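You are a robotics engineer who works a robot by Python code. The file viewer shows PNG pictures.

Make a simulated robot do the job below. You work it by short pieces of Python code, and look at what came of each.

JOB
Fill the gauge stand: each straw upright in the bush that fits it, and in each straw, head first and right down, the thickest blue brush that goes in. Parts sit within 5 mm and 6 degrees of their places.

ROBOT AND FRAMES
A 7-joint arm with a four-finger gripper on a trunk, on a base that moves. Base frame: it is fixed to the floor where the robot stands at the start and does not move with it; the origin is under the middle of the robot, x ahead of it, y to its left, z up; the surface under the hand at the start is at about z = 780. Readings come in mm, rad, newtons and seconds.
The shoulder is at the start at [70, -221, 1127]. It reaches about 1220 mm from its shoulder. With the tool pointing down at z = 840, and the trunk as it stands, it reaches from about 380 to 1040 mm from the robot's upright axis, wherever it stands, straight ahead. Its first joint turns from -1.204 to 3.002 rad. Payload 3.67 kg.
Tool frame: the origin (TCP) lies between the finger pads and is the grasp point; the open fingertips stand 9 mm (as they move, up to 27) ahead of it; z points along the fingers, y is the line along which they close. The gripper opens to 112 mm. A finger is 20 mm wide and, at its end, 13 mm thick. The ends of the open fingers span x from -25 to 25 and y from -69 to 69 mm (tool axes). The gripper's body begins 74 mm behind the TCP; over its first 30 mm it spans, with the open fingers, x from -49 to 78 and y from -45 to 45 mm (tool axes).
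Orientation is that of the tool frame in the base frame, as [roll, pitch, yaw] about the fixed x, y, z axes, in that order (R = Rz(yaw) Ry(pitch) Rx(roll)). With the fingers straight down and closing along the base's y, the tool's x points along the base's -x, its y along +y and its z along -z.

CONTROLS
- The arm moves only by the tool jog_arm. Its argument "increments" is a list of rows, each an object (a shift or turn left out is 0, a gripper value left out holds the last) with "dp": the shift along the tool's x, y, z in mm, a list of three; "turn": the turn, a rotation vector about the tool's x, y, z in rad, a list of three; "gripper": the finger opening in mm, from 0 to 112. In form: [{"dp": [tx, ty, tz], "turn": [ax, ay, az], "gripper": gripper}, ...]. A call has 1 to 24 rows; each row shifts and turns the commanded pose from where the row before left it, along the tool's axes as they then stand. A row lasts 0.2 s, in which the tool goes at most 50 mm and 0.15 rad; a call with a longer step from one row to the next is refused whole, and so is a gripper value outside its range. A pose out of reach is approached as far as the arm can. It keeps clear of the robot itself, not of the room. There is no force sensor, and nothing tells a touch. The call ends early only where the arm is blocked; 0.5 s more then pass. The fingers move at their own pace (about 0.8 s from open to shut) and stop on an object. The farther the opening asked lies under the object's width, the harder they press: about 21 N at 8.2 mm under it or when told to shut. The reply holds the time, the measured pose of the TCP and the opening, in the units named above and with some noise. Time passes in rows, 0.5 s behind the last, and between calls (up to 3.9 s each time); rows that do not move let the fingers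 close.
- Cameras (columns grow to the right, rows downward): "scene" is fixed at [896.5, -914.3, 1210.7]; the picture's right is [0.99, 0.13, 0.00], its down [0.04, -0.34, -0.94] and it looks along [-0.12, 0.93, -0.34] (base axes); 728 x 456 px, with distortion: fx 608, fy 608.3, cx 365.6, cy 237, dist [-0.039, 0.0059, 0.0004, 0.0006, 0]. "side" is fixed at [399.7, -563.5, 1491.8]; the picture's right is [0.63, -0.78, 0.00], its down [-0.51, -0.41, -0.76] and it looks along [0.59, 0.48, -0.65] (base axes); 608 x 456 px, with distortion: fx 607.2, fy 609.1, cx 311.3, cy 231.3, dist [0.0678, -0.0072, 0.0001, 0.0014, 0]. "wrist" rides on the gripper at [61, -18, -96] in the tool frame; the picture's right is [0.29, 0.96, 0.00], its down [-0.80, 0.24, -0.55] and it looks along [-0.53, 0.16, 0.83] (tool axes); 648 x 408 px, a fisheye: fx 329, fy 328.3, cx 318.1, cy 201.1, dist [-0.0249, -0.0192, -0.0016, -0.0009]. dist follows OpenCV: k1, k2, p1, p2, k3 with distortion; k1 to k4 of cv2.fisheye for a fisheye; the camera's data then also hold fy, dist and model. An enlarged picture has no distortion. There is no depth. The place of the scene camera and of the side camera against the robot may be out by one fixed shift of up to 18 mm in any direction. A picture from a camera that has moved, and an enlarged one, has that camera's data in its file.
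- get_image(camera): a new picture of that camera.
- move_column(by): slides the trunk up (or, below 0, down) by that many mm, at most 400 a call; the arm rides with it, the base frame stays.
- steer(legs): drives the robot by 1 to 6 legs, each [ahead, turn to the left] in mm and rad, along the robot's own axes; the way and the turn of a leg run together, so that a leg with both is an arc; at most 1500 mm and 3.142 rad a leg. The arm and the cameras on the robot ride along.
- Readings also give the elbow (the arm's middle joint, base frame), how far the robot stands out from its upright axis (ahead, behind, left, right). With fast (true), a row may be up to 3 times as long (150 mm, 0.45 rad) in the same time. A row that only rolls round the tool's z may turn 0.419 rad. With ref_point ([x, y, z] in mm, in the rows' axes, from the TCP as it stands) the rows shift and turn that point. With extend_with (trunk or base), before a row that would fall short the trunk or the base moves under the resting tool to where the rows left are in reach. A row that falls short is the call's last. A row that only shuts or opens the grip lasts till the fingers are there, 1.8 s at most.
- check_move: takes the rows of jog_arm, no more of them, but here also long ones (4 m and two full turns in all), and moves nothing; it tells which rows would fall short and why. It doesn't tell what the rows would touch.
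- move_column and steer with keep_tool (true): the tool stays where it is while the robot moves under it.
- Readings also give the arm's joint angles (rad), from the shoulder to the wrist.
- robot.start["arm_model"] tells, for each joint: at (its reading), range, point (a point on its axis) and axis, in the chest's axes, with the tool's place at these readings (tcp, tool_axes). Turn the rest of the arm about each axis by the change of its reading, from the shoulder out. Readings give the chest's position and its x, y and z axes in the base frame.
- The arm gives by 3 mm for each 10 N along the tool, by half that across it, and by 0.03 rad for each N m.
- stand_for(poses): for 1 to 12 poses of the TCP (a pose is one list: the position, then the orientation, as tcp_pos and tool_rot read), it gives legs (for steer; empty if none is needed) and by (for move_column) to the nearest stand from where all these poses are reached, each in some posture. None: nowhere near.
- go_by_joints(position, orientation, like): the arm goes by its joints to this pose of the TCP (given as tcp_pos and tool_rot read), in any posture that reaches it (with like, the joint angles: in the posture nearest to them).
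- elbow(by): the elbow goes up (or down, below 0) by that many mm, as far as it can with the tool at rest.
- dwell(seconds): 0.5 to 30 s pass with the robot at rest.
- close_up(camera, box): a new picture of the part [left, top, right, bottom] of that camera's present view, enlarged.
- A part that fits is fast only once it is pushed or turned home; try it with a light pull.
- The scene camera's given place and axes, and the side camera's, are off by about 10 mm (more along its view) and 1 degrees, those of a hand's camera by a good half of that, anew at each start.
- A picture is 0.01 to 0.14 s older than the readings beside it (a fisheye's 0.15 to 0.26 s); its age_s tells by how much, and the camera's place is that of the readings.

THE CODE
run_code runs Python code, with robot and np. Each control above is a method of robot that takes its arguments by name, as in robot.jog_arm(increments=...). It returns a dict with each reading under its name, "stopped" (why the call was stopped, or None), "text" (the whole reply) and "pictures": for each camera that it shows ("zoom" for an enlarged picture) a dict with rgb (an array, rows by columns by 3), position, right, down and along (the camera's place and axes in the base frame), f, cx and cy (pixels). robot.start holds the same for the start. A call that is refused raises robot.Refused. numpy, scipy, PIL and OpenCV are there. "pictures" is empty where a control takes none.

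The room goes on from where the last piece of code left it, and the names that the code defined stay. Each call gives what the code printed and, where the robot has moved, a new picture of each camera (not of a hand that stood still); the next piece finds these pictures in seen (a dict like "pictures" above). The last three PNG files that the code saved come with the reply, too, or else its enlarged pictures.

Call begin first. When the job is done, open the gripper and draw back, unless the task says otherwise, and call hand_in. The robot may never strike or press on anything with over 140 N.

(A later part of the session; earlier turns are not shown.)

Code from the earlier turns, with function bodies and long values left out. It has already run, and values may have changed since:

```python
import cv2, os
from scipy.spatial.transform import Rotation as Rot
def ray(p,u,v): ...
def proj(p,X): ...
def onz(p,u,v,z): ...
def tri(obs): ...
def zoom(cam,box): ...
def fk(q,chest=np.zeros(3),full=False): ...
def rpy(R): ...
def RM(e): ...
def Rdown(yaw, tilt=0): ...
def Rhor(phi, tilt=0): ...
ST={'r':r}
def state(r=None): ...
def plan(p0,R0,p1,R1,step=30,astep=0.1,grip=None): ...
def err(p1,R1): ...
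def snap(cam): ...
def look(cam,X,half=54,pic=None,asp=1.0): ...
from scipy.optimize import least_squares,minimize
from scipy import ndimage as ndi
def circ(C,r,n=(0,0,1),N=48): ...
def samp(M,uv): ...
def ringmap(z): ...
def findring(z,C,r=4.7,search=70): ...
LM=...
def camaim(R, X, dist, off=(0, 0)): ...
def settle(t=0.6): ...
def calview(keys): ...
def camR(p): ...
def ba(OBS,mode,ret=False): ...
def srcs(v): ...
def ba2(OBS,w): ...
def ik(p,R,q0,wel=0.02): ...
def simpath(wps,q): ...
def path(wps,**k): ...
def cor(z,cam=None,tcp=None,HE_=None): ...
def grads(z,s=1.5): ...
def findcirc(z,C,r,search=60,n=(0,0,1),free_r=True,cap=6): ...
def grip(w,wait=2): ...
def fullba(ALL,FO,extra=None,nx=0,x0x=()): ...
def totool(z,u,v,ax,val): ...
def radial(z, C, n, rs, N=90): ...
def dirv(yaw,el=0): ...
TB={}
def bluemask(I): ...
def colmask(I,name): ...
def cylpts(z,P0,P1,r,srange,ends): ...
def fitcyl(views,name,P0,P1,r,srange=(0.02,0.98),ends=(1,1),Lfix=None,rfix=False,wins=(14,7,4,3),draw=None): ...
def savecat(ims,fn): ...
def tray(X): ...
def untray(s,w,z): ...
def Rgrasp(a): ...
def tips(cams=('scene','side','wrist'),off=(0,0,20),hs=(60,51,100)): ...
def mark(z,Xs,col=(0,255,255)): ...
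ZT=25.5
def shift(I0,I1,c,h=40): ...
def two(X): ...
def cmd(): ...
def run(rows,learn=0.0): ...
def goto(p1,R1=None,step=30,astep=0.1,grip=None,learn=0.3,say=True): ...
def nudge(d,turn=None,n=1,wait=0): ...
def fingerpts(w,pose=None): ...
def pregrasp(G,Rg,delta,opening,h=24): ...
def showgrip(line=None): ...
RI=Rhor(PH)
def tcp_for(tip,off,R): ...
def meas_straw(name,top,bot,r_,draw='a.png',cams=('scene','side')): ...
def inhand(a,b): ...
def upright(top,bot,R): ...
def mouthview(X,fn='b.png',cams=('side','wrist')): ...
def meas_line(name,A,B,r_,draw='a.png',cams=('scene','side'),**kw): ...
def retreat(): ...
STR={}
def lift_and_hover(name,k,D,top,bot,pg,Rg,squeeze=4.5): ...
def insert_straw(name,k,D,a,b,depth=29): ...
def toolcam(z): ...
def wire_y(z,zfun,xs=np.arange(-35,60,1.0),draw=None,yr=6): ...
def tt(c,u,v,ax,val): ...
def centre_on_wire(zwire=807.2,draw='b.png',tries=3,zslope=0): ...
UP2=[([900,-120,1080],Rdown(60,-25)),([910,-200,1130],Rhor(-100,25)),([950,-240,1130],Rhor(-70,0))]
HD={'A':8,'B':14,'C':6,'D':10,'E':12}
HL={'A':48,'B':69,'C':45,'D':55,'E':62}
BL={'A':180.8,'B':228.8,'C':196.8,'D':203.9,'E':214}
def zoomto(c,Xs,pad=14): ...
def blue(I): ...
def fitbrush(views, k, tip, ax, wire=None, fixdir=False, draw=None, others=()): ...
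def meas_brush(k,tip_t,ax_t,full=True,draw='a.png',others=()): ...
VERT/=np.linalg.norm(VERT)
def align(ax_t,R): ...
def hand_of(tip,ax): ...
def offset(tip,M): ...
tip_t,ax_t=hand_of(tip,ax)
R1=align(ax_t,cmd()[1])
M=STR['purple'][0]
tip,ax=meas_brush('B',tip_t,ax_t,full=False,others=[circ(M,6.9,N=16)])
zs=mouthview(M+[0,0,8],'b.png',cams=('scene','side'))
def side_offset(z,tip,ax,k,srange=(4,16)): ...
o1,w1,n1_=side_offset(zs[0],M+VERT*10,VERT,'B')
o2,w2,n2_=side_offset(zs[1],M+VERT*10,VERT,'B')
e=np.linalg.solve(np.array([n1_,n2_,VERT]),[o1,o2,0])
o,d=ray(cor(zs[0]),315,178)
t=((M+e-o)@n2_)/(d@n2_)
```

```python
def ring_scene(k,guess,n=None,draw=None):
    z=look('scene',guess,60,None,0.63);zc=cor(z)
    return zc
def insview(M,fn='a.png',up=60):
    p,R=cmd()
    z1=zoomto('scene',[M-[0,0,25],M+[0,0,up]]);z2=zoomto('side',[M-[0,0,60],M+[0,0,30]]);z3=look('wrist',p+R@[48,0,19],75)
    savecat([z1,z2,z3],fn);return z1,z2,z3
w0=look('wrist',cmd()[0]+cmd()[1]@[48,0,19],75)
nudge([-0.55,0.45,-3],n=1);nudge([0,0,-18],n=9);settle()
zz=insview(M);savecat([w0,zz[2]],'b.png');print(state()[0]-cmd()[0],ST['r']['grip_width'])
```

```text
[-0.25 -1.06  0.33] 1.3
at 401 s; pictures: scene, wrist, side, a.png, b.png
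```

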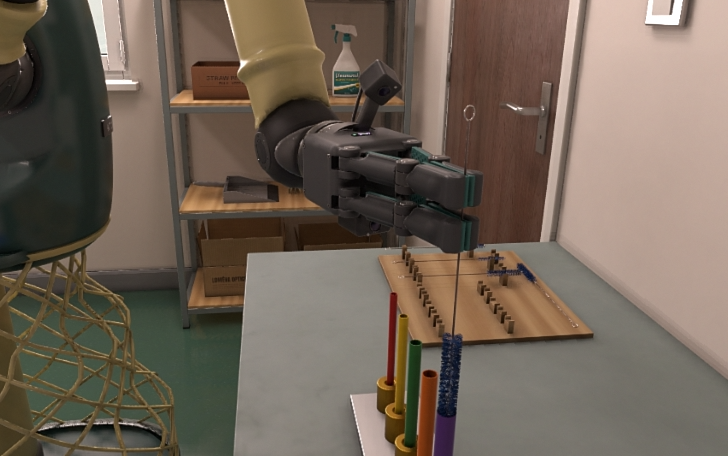

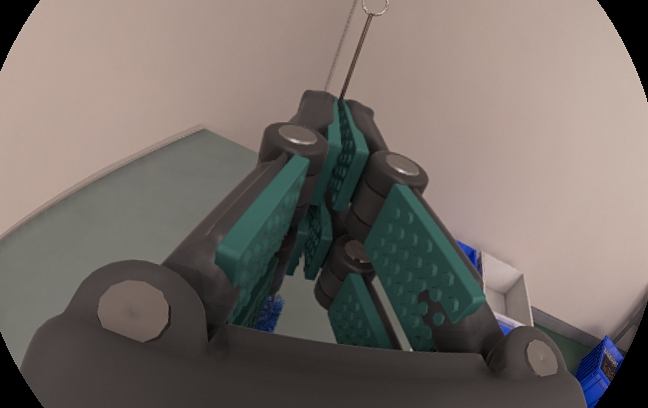

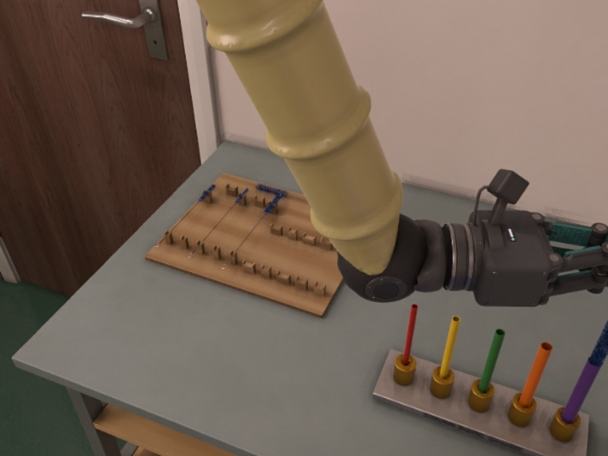

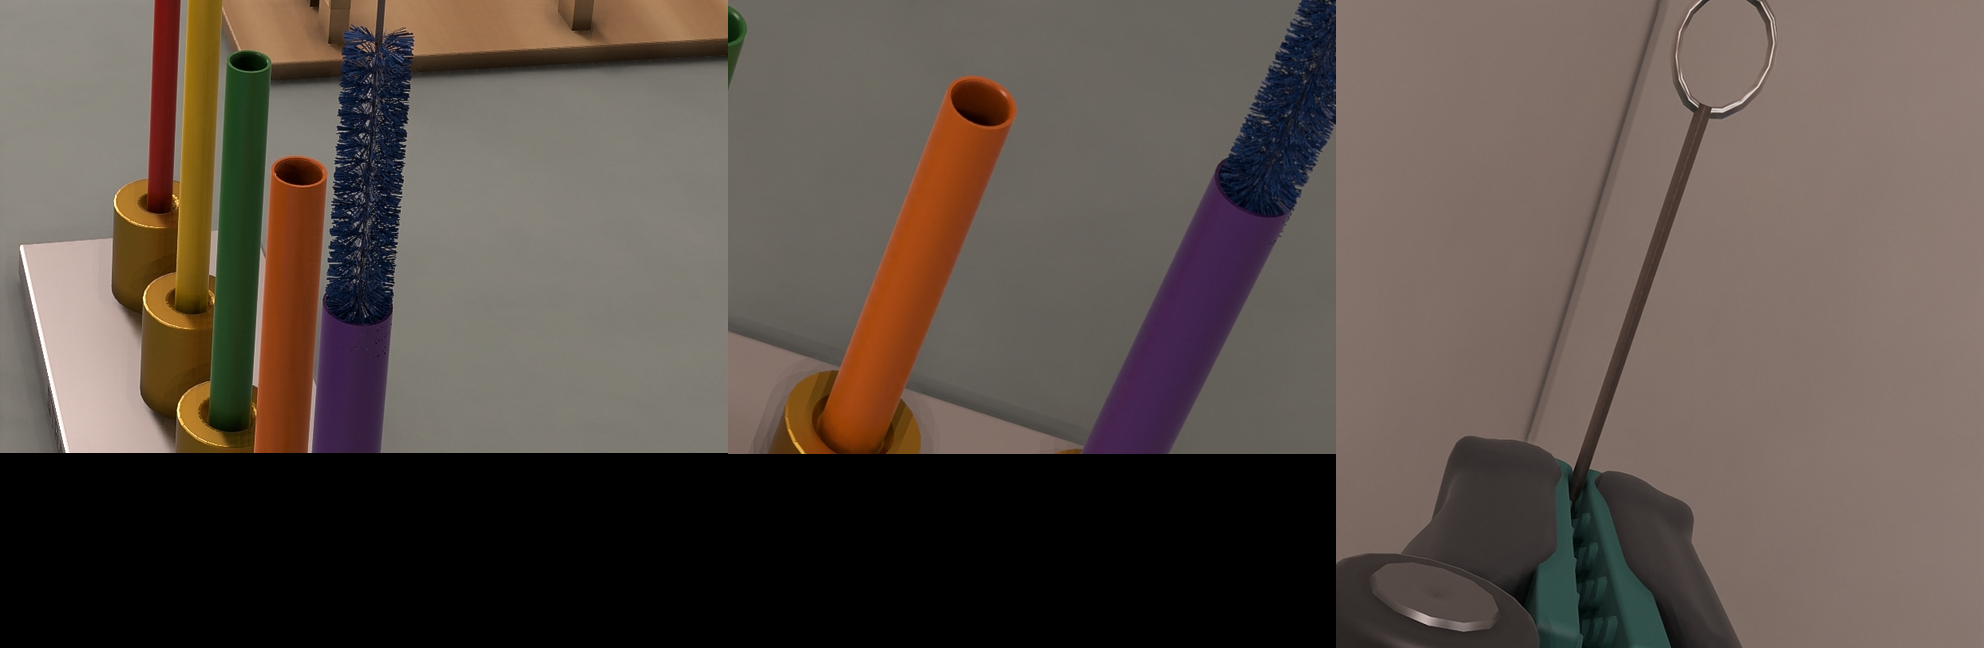

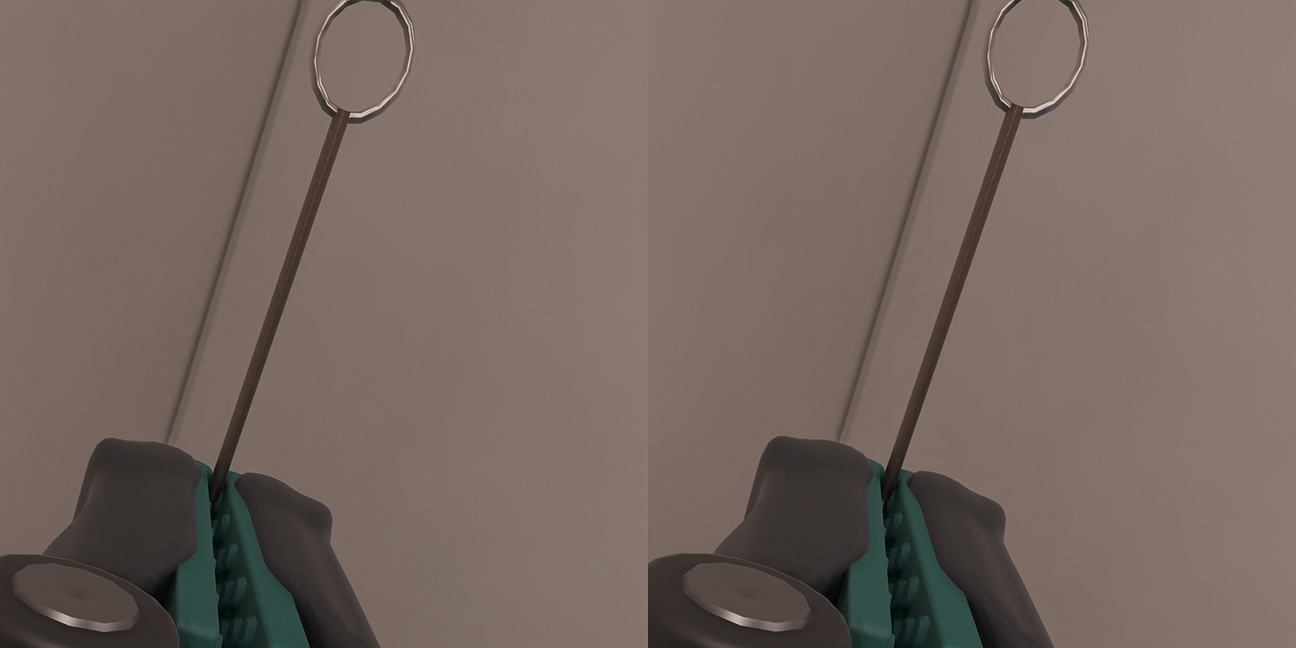

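```python
WB=[300,0,430,130]
def ringpix():
    z=zoom('wrist',WB);return z
def slip(z0,z1):
    a=toolcam(z0);c=proj(a,[RINGX-4.3,0.5,19.5])[0];c=np.clip(c,35,610)
    return shift(z0['rgb'],z1['rgb'],c,30)
RINGX=63;w0=ringpix()
for i in range(3):
    nudge([0,0,-32],n=10);settle(0.5);w1=ringpix();print(cmd()[0],state()[0]-cmd()[0],slip(w0,w1))
    if np.abs(slip(w0,w1)).max()>25:break
zz=insview(M,up=110)
```

```text
[ 901.15 -521.34 1054.17] [1.65 0.24 1.23] [ 0.   -0.02]
[ 901.15 -521.34 1022.17] [ 0.05 -0.86  1.03] [ 0.03 -0.03]
[ 901.15 -521.34  990.17] [ 1.75 -0.96  2.43] [ 0.03 -0.06]
at 410 s; pictures: scene, wrist, side, a.png
```

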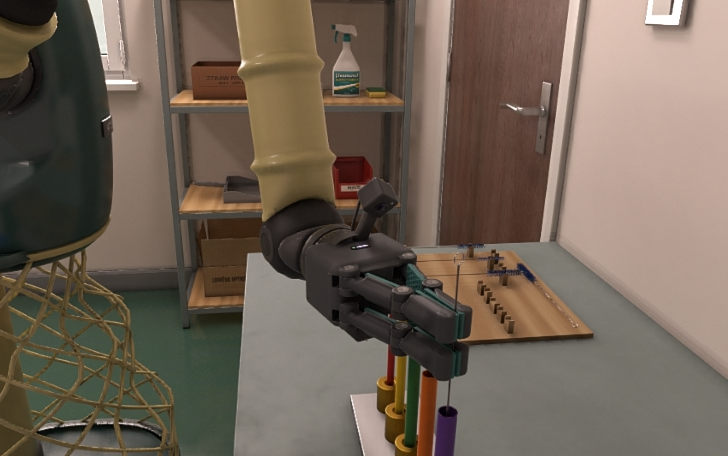

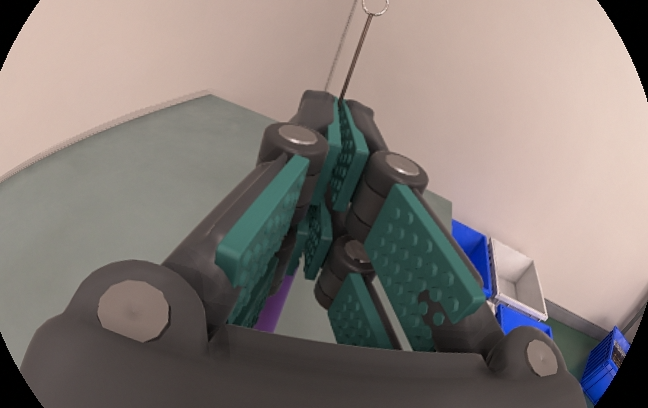

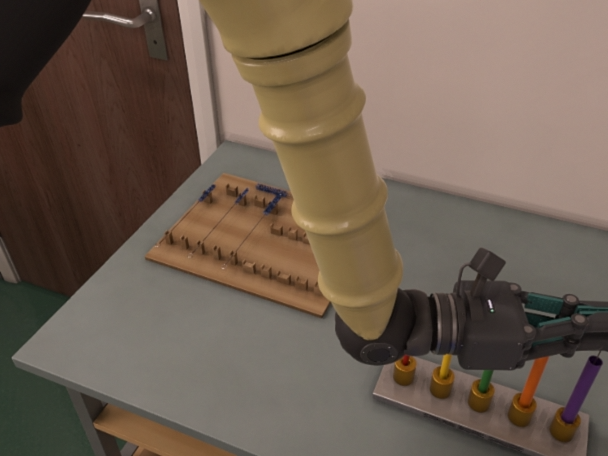

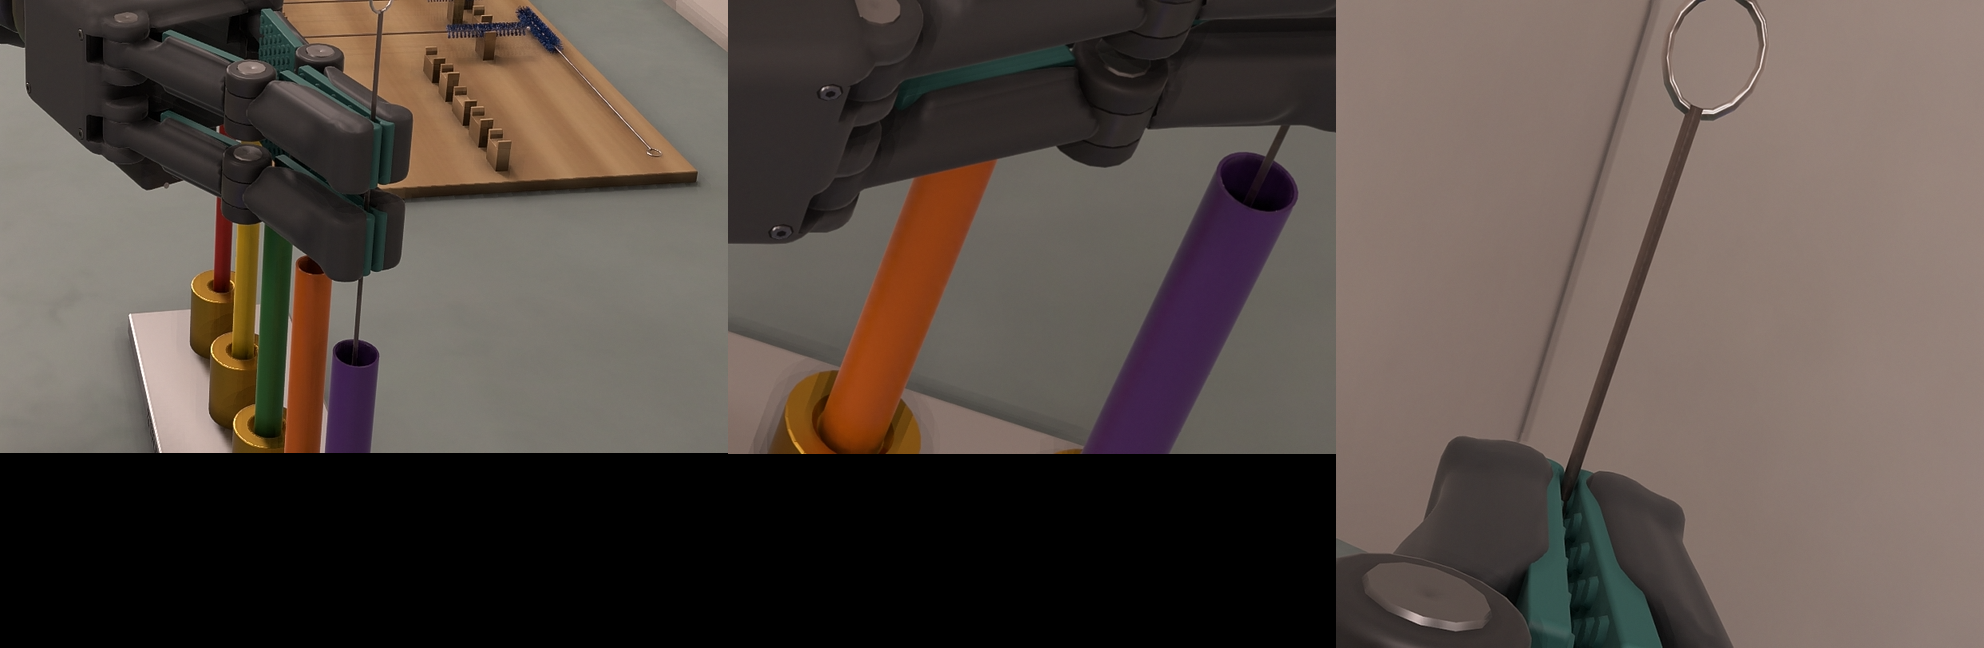

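```python
r=grip(14,4);settle()
def ring_tool(z,guess_x,zt=19.5,draw=None):
    c=toolcam(z);best=None
    M_=ndi.gaussian_filter(ringmap(z),1.2)
    for nrm in ([0,0,1],):
        for x in np.arange(guess_x-8,guess_x+8,0.25):
            for y in np.arange(-4,5,0.25):
                s=np.sqrt(samp(M_,proj(c,circ([x,y,zt],4.3,nrm,24)))+1).mean()
                if best is None or s>best[0]:best=(s,x,y)
    return best
w1=ringpix();print(ring_tool(w0,63),ring_tool(w1,63))
zz=insview(M,up=125)
```

```text
(np.float64(6.333823439746894), np.float64(63.0), np.float64(0.25)) (np.float64(2.4958091075573408), np.float64(55.25), np.float64(-2.25))
at 412 s; pictures: scene, wrist, side, a.png
```

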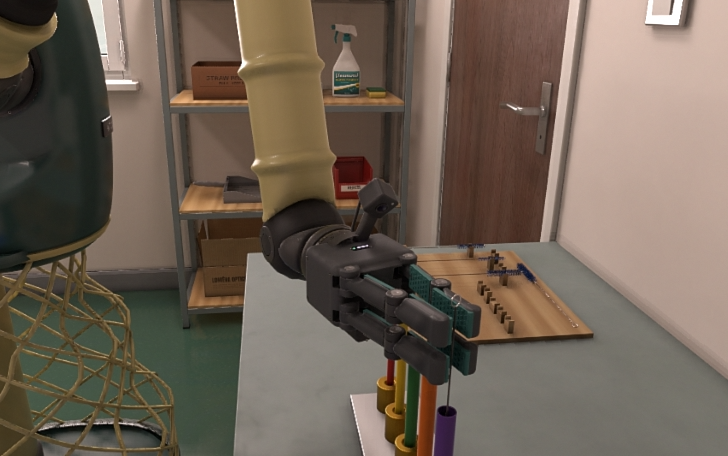

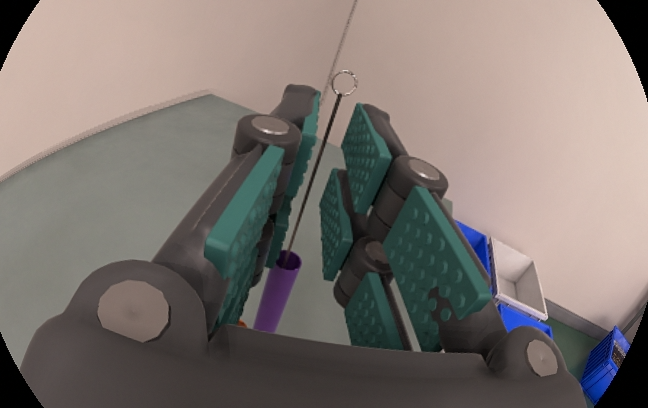

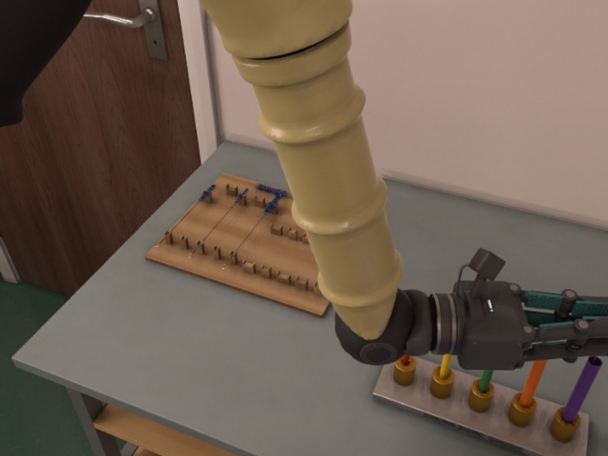

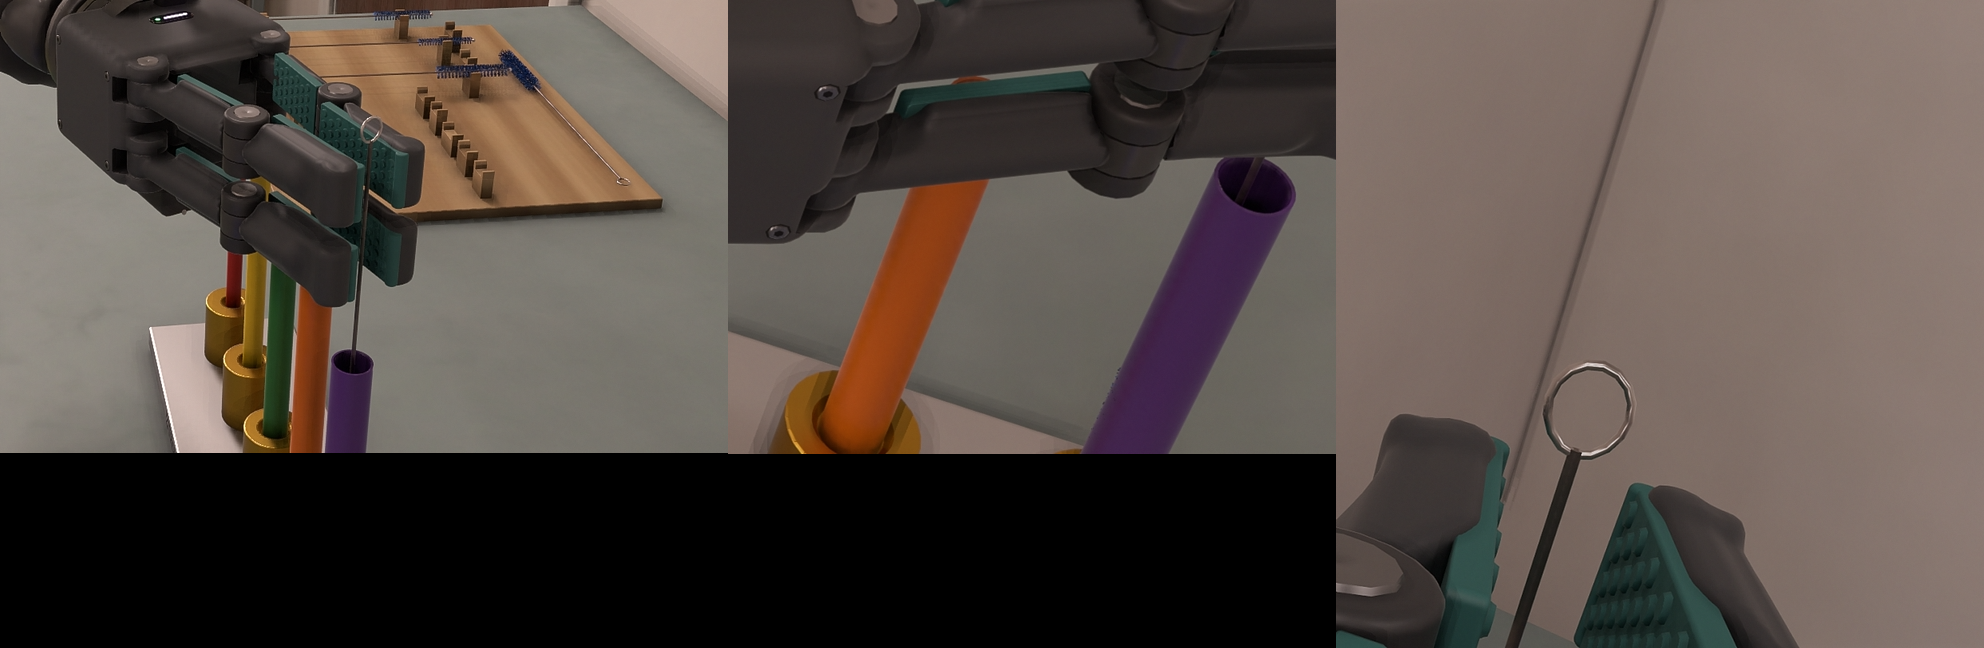

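```python
print(ring_tool(w1,33))
def retreat2():
    p,R=cmd();goto(p+R@[0,0,-30]+[0,0,6],R,step=8,learn=0,say=False);p,R=cmd();goto(p+R@[0,0,-25]+[0,0,50],R,step=20,say=False)
    p,R=cmd();return goto([p[0],p[1]+10,1130],R,say=False)
def ring_height(k,name,draw='a.png'):
    Mx=STR[name][0];guess=Mx+VERT*(BL[k]+1.3-140)
    z=cor(look('scene',guess,60,None,0.63));M_=ndi.gaussian_filter(ringmap(z),1.3);best=None
    for hd in range(0,180,15):
        e=proj(z,circ(guess,4.3,dirv(hd),32))-proj(z,guess)[0];c0=proj(z,guess)[0]
        g=np.stack(np.meshgrid(np.arange(-60,61,1.),np.arange(-120,61,1.)),-1).reshape(-1,2)+c0
        s=np.sqrt(samp(M_,(g[:,None]+e[None]).reshape(-1,2))+1).reshape(len(g),-1);s=s.mean(1)-0.7*s.std(1)-0.5*np.sqrt(samp(M_,g)+1)
        if best is None or s.max()>best[0]:best=(s.max(),g[s.argmax()],hd)
    o,d=ray(z,*best[1]);X=o+d*(guess[1]-o[1])/d[1]
    im=z['rgb'].copy();cv2.circle(im,tuple(best[1].astype(int)),2,(0,255,255),-1);cv2.circle(im,tuple(proj(z,guess)[0].astype(int)),2,(255,0,255),-1)
    if draw:savecat([im],draw)
    print(k,'ring',X,'expected',guess,'tip above straw bottom',X[2]-BL[k]-1.3-(Mx[2]-140));return X,im
retreat2();r=path(UP2[::-1],say=False)
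X,_=ring_height('B','purple')
ps=snap('scene');pd=snap('side')
ze=[look('scene',LM['E'],60,ps,0.63),look('side',LM['E'],51,pd,0.75),look('scene',TB['E'],60,ps,0.63),look('side',TB['E'],51,pd,0.75)]
savecat([mark(ze[0],[LM['E']]),mark(ze[1],[LM['E']])],'b.png');savecat([mark(ze[2],[TB['E']]),mark(ze[3],[TB['E']])],'c.png')
```

```text
(np.float64(7.414475384978206), np.float64(31.75), np.float64(-0.5))
B ring [ 915.02 -536.39 1023.38] expected [ 914.79 -536.39 1023.74] tip above straw bottom -0.3589341670037811
at 422 s; pictures: scene, wrist, side, a.png, b.png, c.png
```

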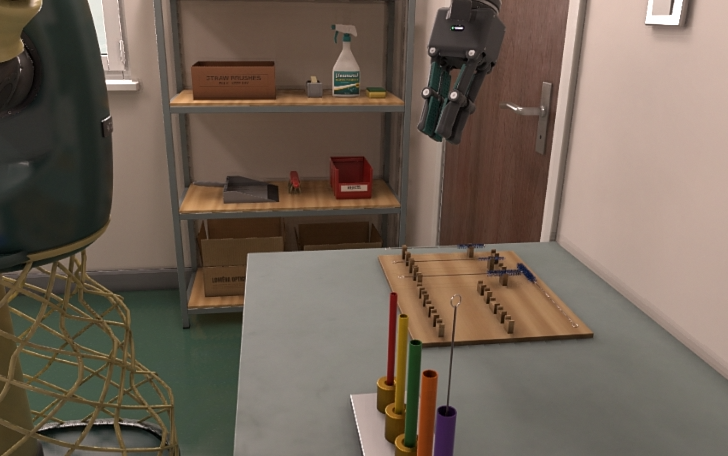

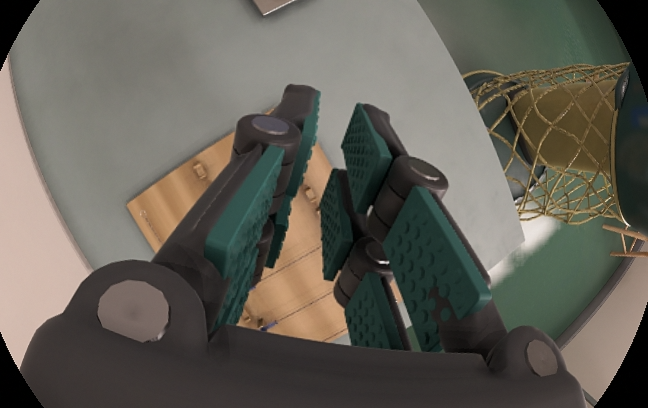

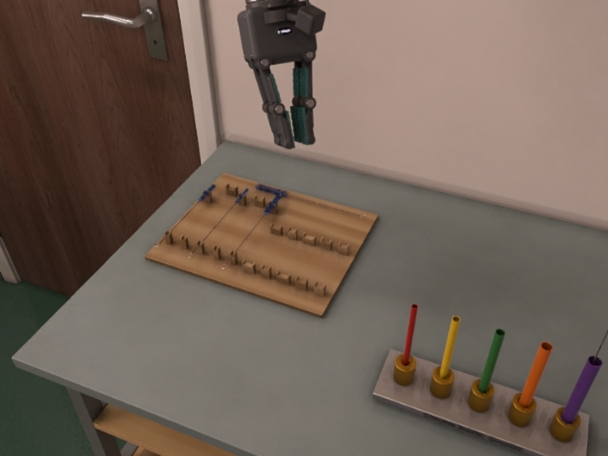

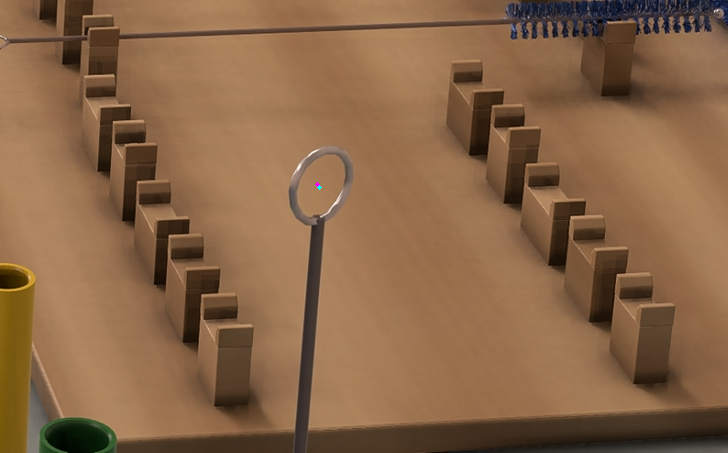

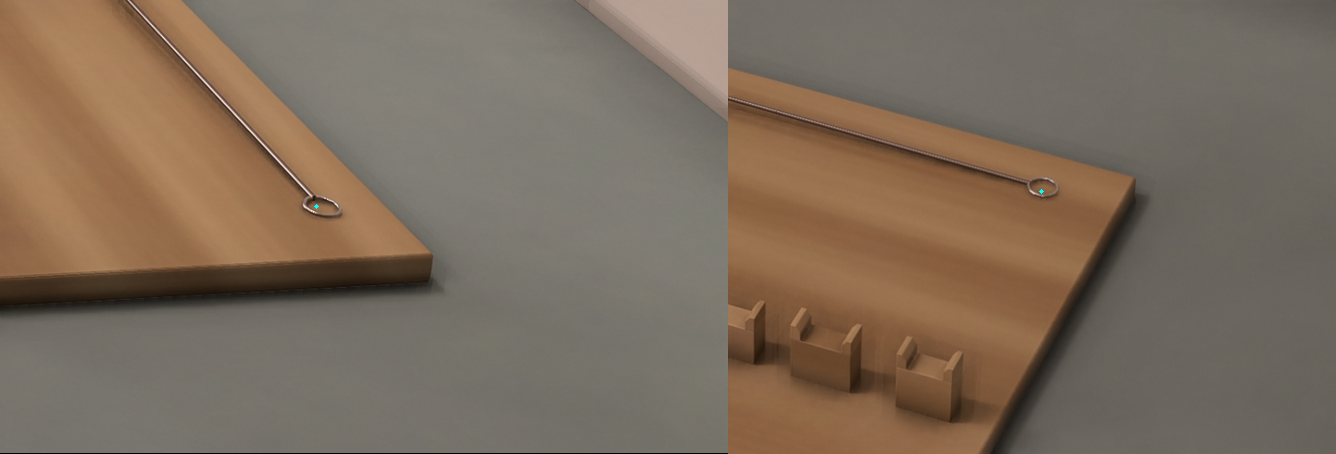

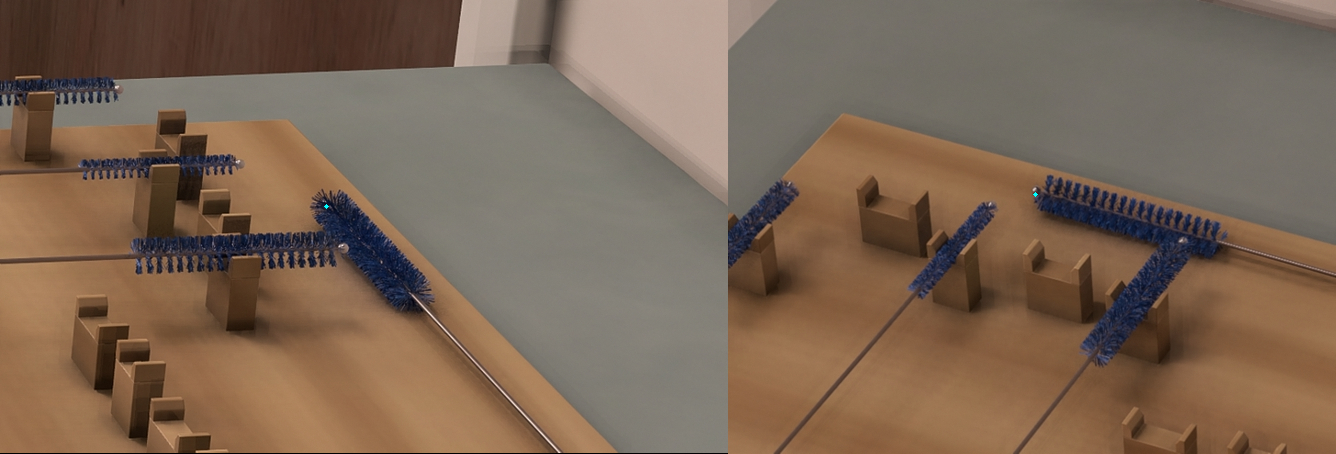

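```python
RE,e1=tri([(cor(ze[0]),322,206),(cor(ze[1]),1043-728,187)]);HE_,e2=tri([(cor(ze[2]),413,294),(cor(ze[3]),1223-728,243)])
print(RE,e1,HE_,e2,tray(RE),tray(HE_))
ce,e3=tri([(cor(ze[0]),432,254),(cor(ze[1]),1135-728,178)]);c2,e4=tri([(cor(ze[2]),289,120),(cor(ze[3]),843-728,114)]);print(ce,e3,c2,e4)
axE=(HE_-RE)/np.linalg.norm(HE_-RE);yawE=np.degrees(np.arctan2(axE[1],axE[0]));print(yawE,np.linalg.norm(HE_-RE),axE)
GE=RE+axE*115;Rg=Rdown(yawE)
r=goto([1000,-50,980],Rdown(yawE-15,-5));r=goto(GE+[0,0,100],Rg,grip=14)
pg=pregrasp(GE,Rg,2.8,14,h=8)
zz=tips(off=(0,0,26));w_=ST['r']['grip_width'];savecat([mark(zz[0],fingerpts(w_)),mark(zz[1],fingerpts(w_))],'a.png')
p,R=cmd();zw=p[2]-GE[2];print(zw,wire_y(zz[2],lambda x:zw+axE[2]*x,xs=np.arange(-25,60,1.),draw='b.png'))
```

```text
[1108.64 -103.34  786.68] [0.2, 0.2] [1066.08   37.89  792.75] [0.0, 0.0] [222.96 -59.06 786.68] [218.78  88.39 792.75]
[1130.48 -121.8   785.64] [0.2, 0.2] [1047.99  186.65  785.12] [0.1, 0.1]
106.7710310416627 147.63422813110176 [-0.29  0.96  0.04]
at [1000.2  -51.3  979.6] err [-0.2  1.3  0.4] [ 0.28 -0.14  0.02] g 13.9 q [ 2.36  0.42  0.34  1.55 -0.74 -1.04 -0.93]
at [1075.7    7.2  891.6] err [-0.21 -0.53 -0.19] [-0.01 -0.16  0.34] g 13.9 q [ 2.09  0.39  0.49  1.28 -0.74 -1.02 -1.23]
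at [1075.5    7.1  833.6] err [-0.01 -0.43  0.51] [ 0.04  0.05 -0.29] g 13.9 q [ 2.02  0.38  0.47  1.27 -0.74 -0.95 -1.23]
at [1076.9    5.4  822.2] err [-1.41  1.27 -0.09] [ 0.04  0.05 -0.18] g 13.9 q [ 2.    0.39  0.48  1.27 -0.76 -0.95 -1.23]
30.72828639780755 (np.float64(2.233610732519171), np.float64(1.899999999999972), np.float64(0.01800000000000005))
at 428 s; pictures: scene, wrist, side, a.png, b.png
```

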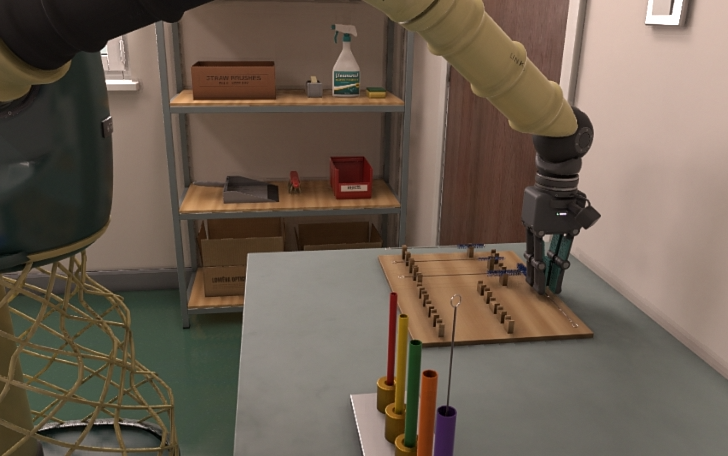

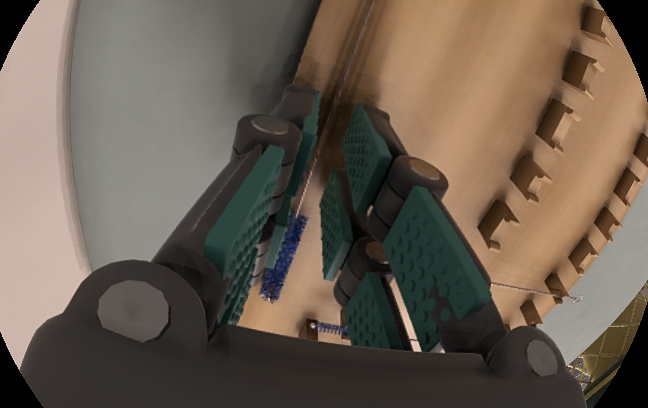

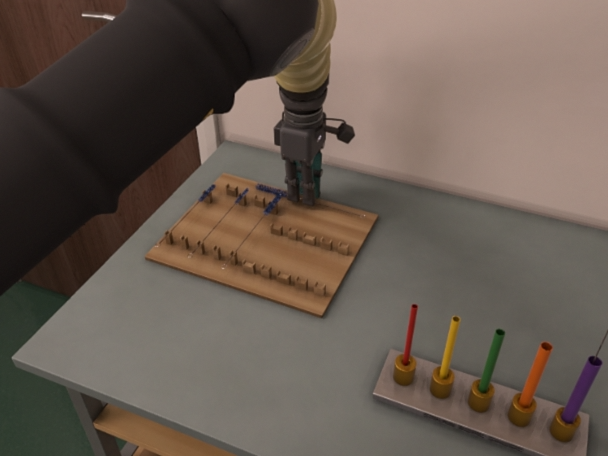

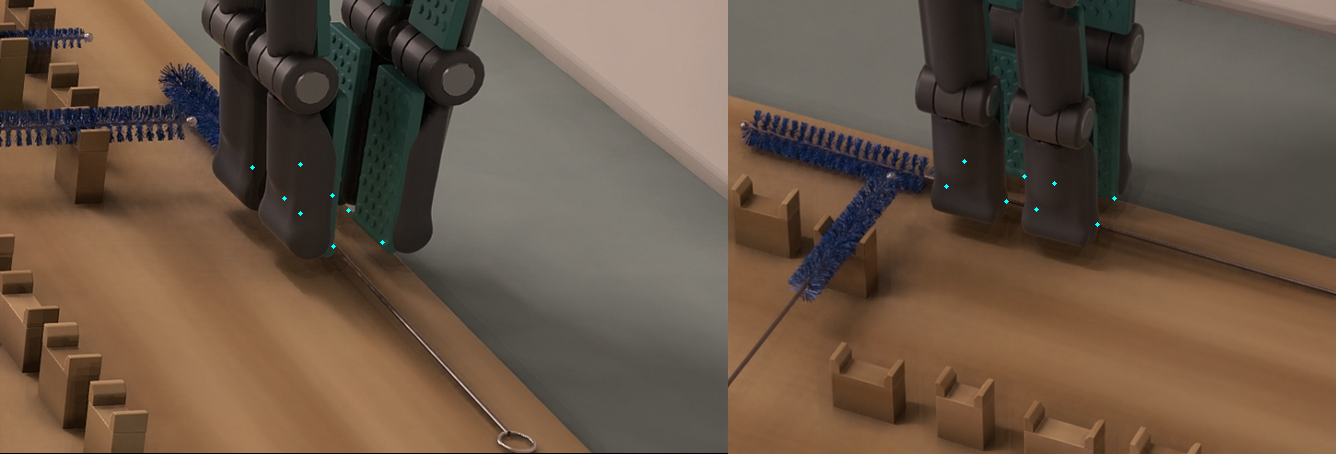

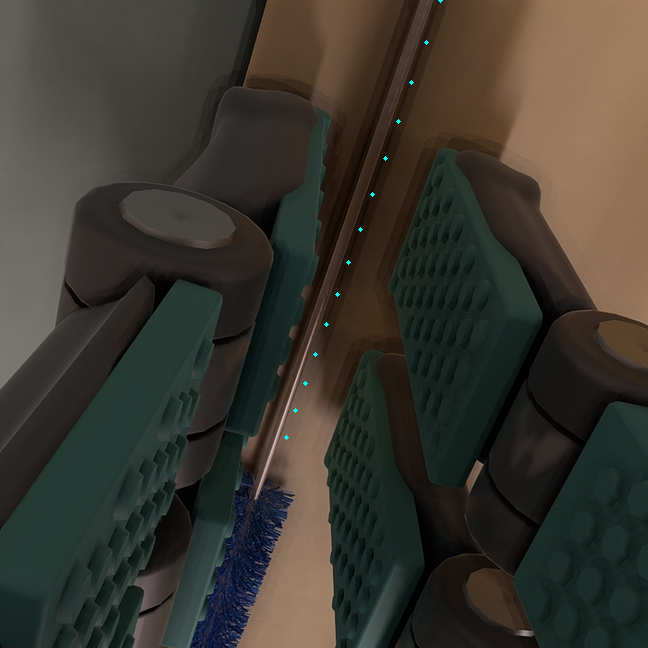

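```python
c=toolcam(zz[2])
for uv,x in [((425,0),55),((338,245),10),((256,497),-33)]:print(tt(c,*uv,2,zw+axE[2]*x))
zq=[look('scene',p+R@[25,0,25],60,None,0.63),look('side',p+R@[25,0,25],51,None,0.75)]
ims=[]
for z in zq:
    u,v=proj(cor(z),p+R@[25,0,25])[0].astype(int);print(u-70,v-60);ims.append(cv2.resize(z['rgb'][v-60:v+60,u-70:u+70],None,fx=5,fy=5,interpolation=cv2.INTER_CUBIC))
savecat(ims,'a.png')
```

```text
[39.44  0.82 32.99]
[ 6.92 -0.15 31.14]
[-37.23  -0.22  29.37]
251 145
242 131
at 428 s; pictures: a.png
```

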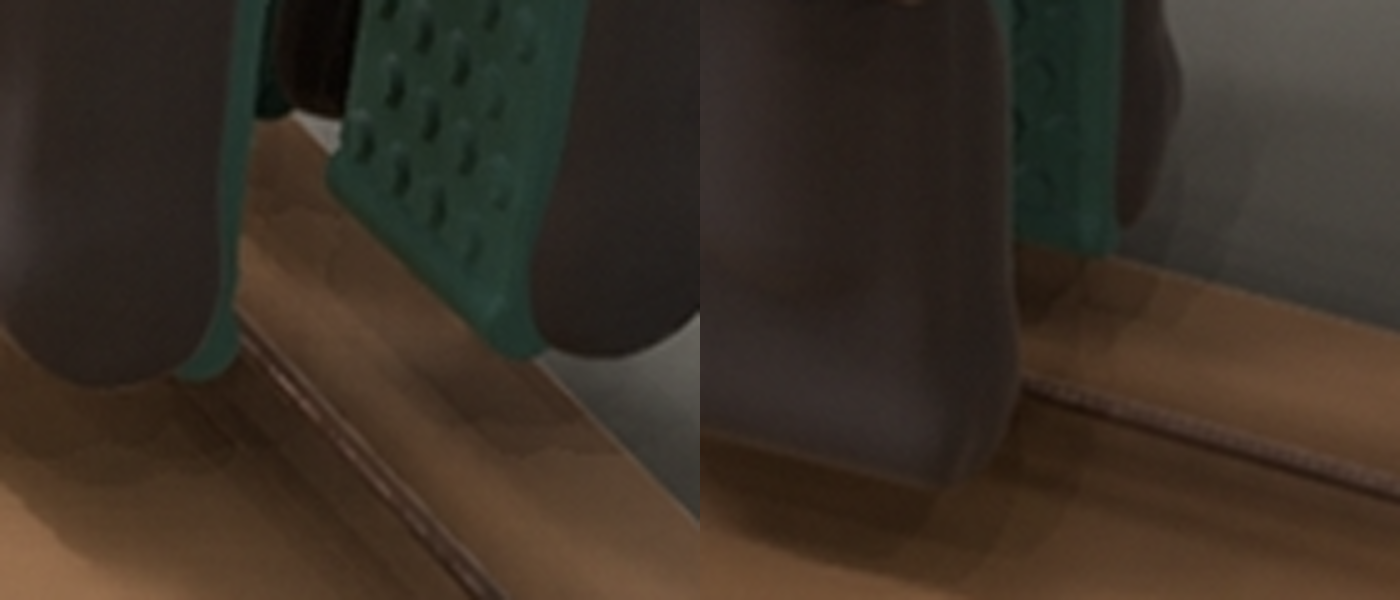

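```python
X,e=tri([(cor(zq[0]),251+505/5,145+358/5),(cor(zq[1]),242+(1100-700)/5,131+256/5)]);print(X,e,R.T@(X-p))
dz=X[2]-787.2;print(dz);assert 6<dz<11
r=nudge([0,0,-dz]+R@[0,-0.3,0],n=4);settle()
r=grip(0,3);print(r['grip_width'])
zz=tips();savecat(zz,'a.png')
```

```text
[1092.06  -14.43  793.43] [0.3, 0.3] [24.5  -9.45 28.72]
6.227413538795872
1.6
at 431 s; pictures: scene, wrist, side, a.png
```

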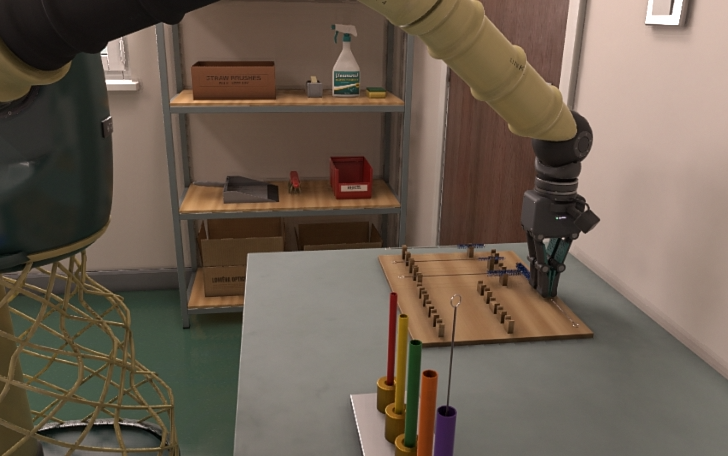

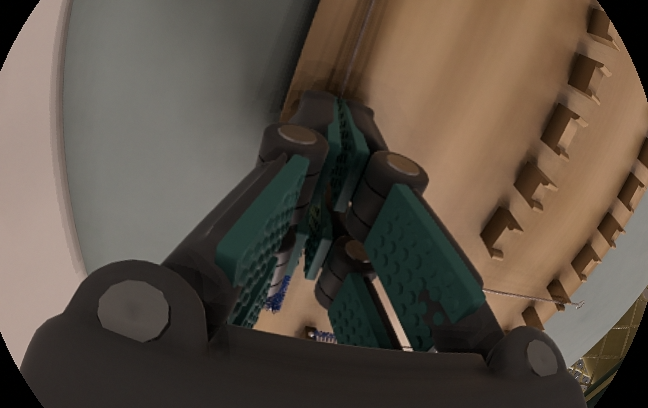

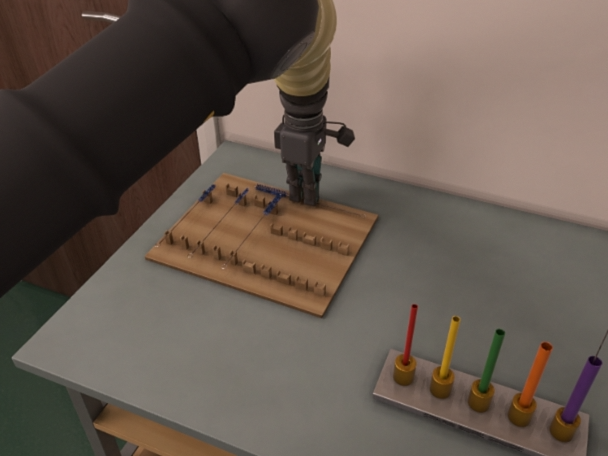

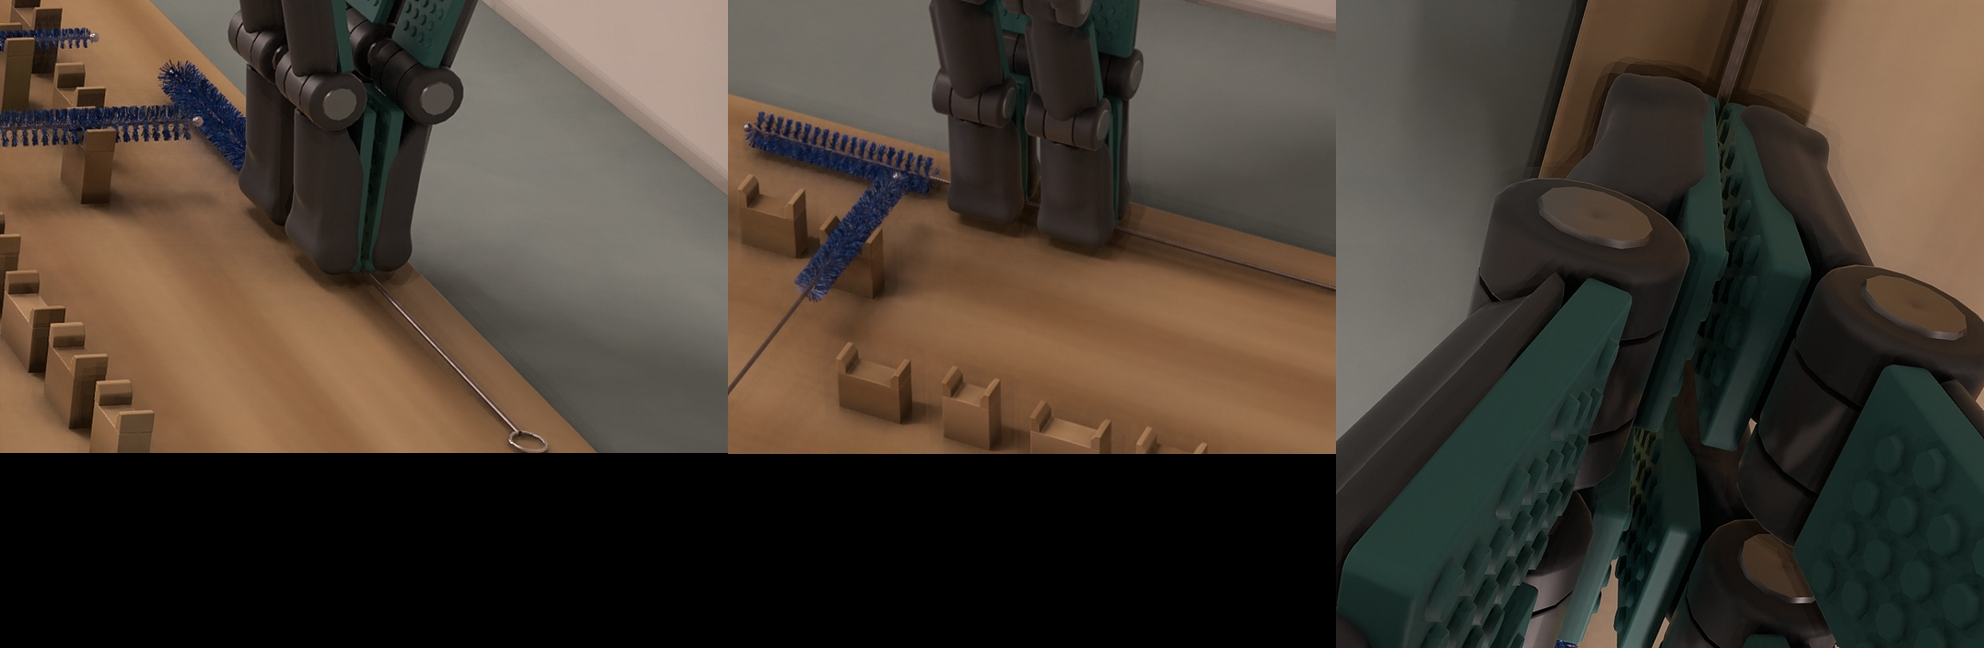

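```python
p,R=cmd();X,e=tri([(cor(zz[0]),340,103),(cor(zz[1]),1101-728,128)]);print(X,e,R.T@(X-p),'tip z',X[2]-49.5,'cmd tip',p[2]-ZT)
r=grip(12,3);r=nudge([0,0,-min(3.5,max(2.0,X[2]-49.5-786.8))],n=2);settle()
r=grip(0,3);print(r['grip_width'])
zz=tips();savecat(zz,'a.png');print(cmd()[0],state()[0])
```

```text
[1071.39  -22.74  837.89] [0.4, 0.4] [ 26.48  13.02 -21.98] tip z 788.3895006089137 cmd tip 790.406638302351
1.4
[1076.2     6.38  813.91] [1076.     7.   813.2]
at 435 s; pictures: scene, wrist, side, a.png
```

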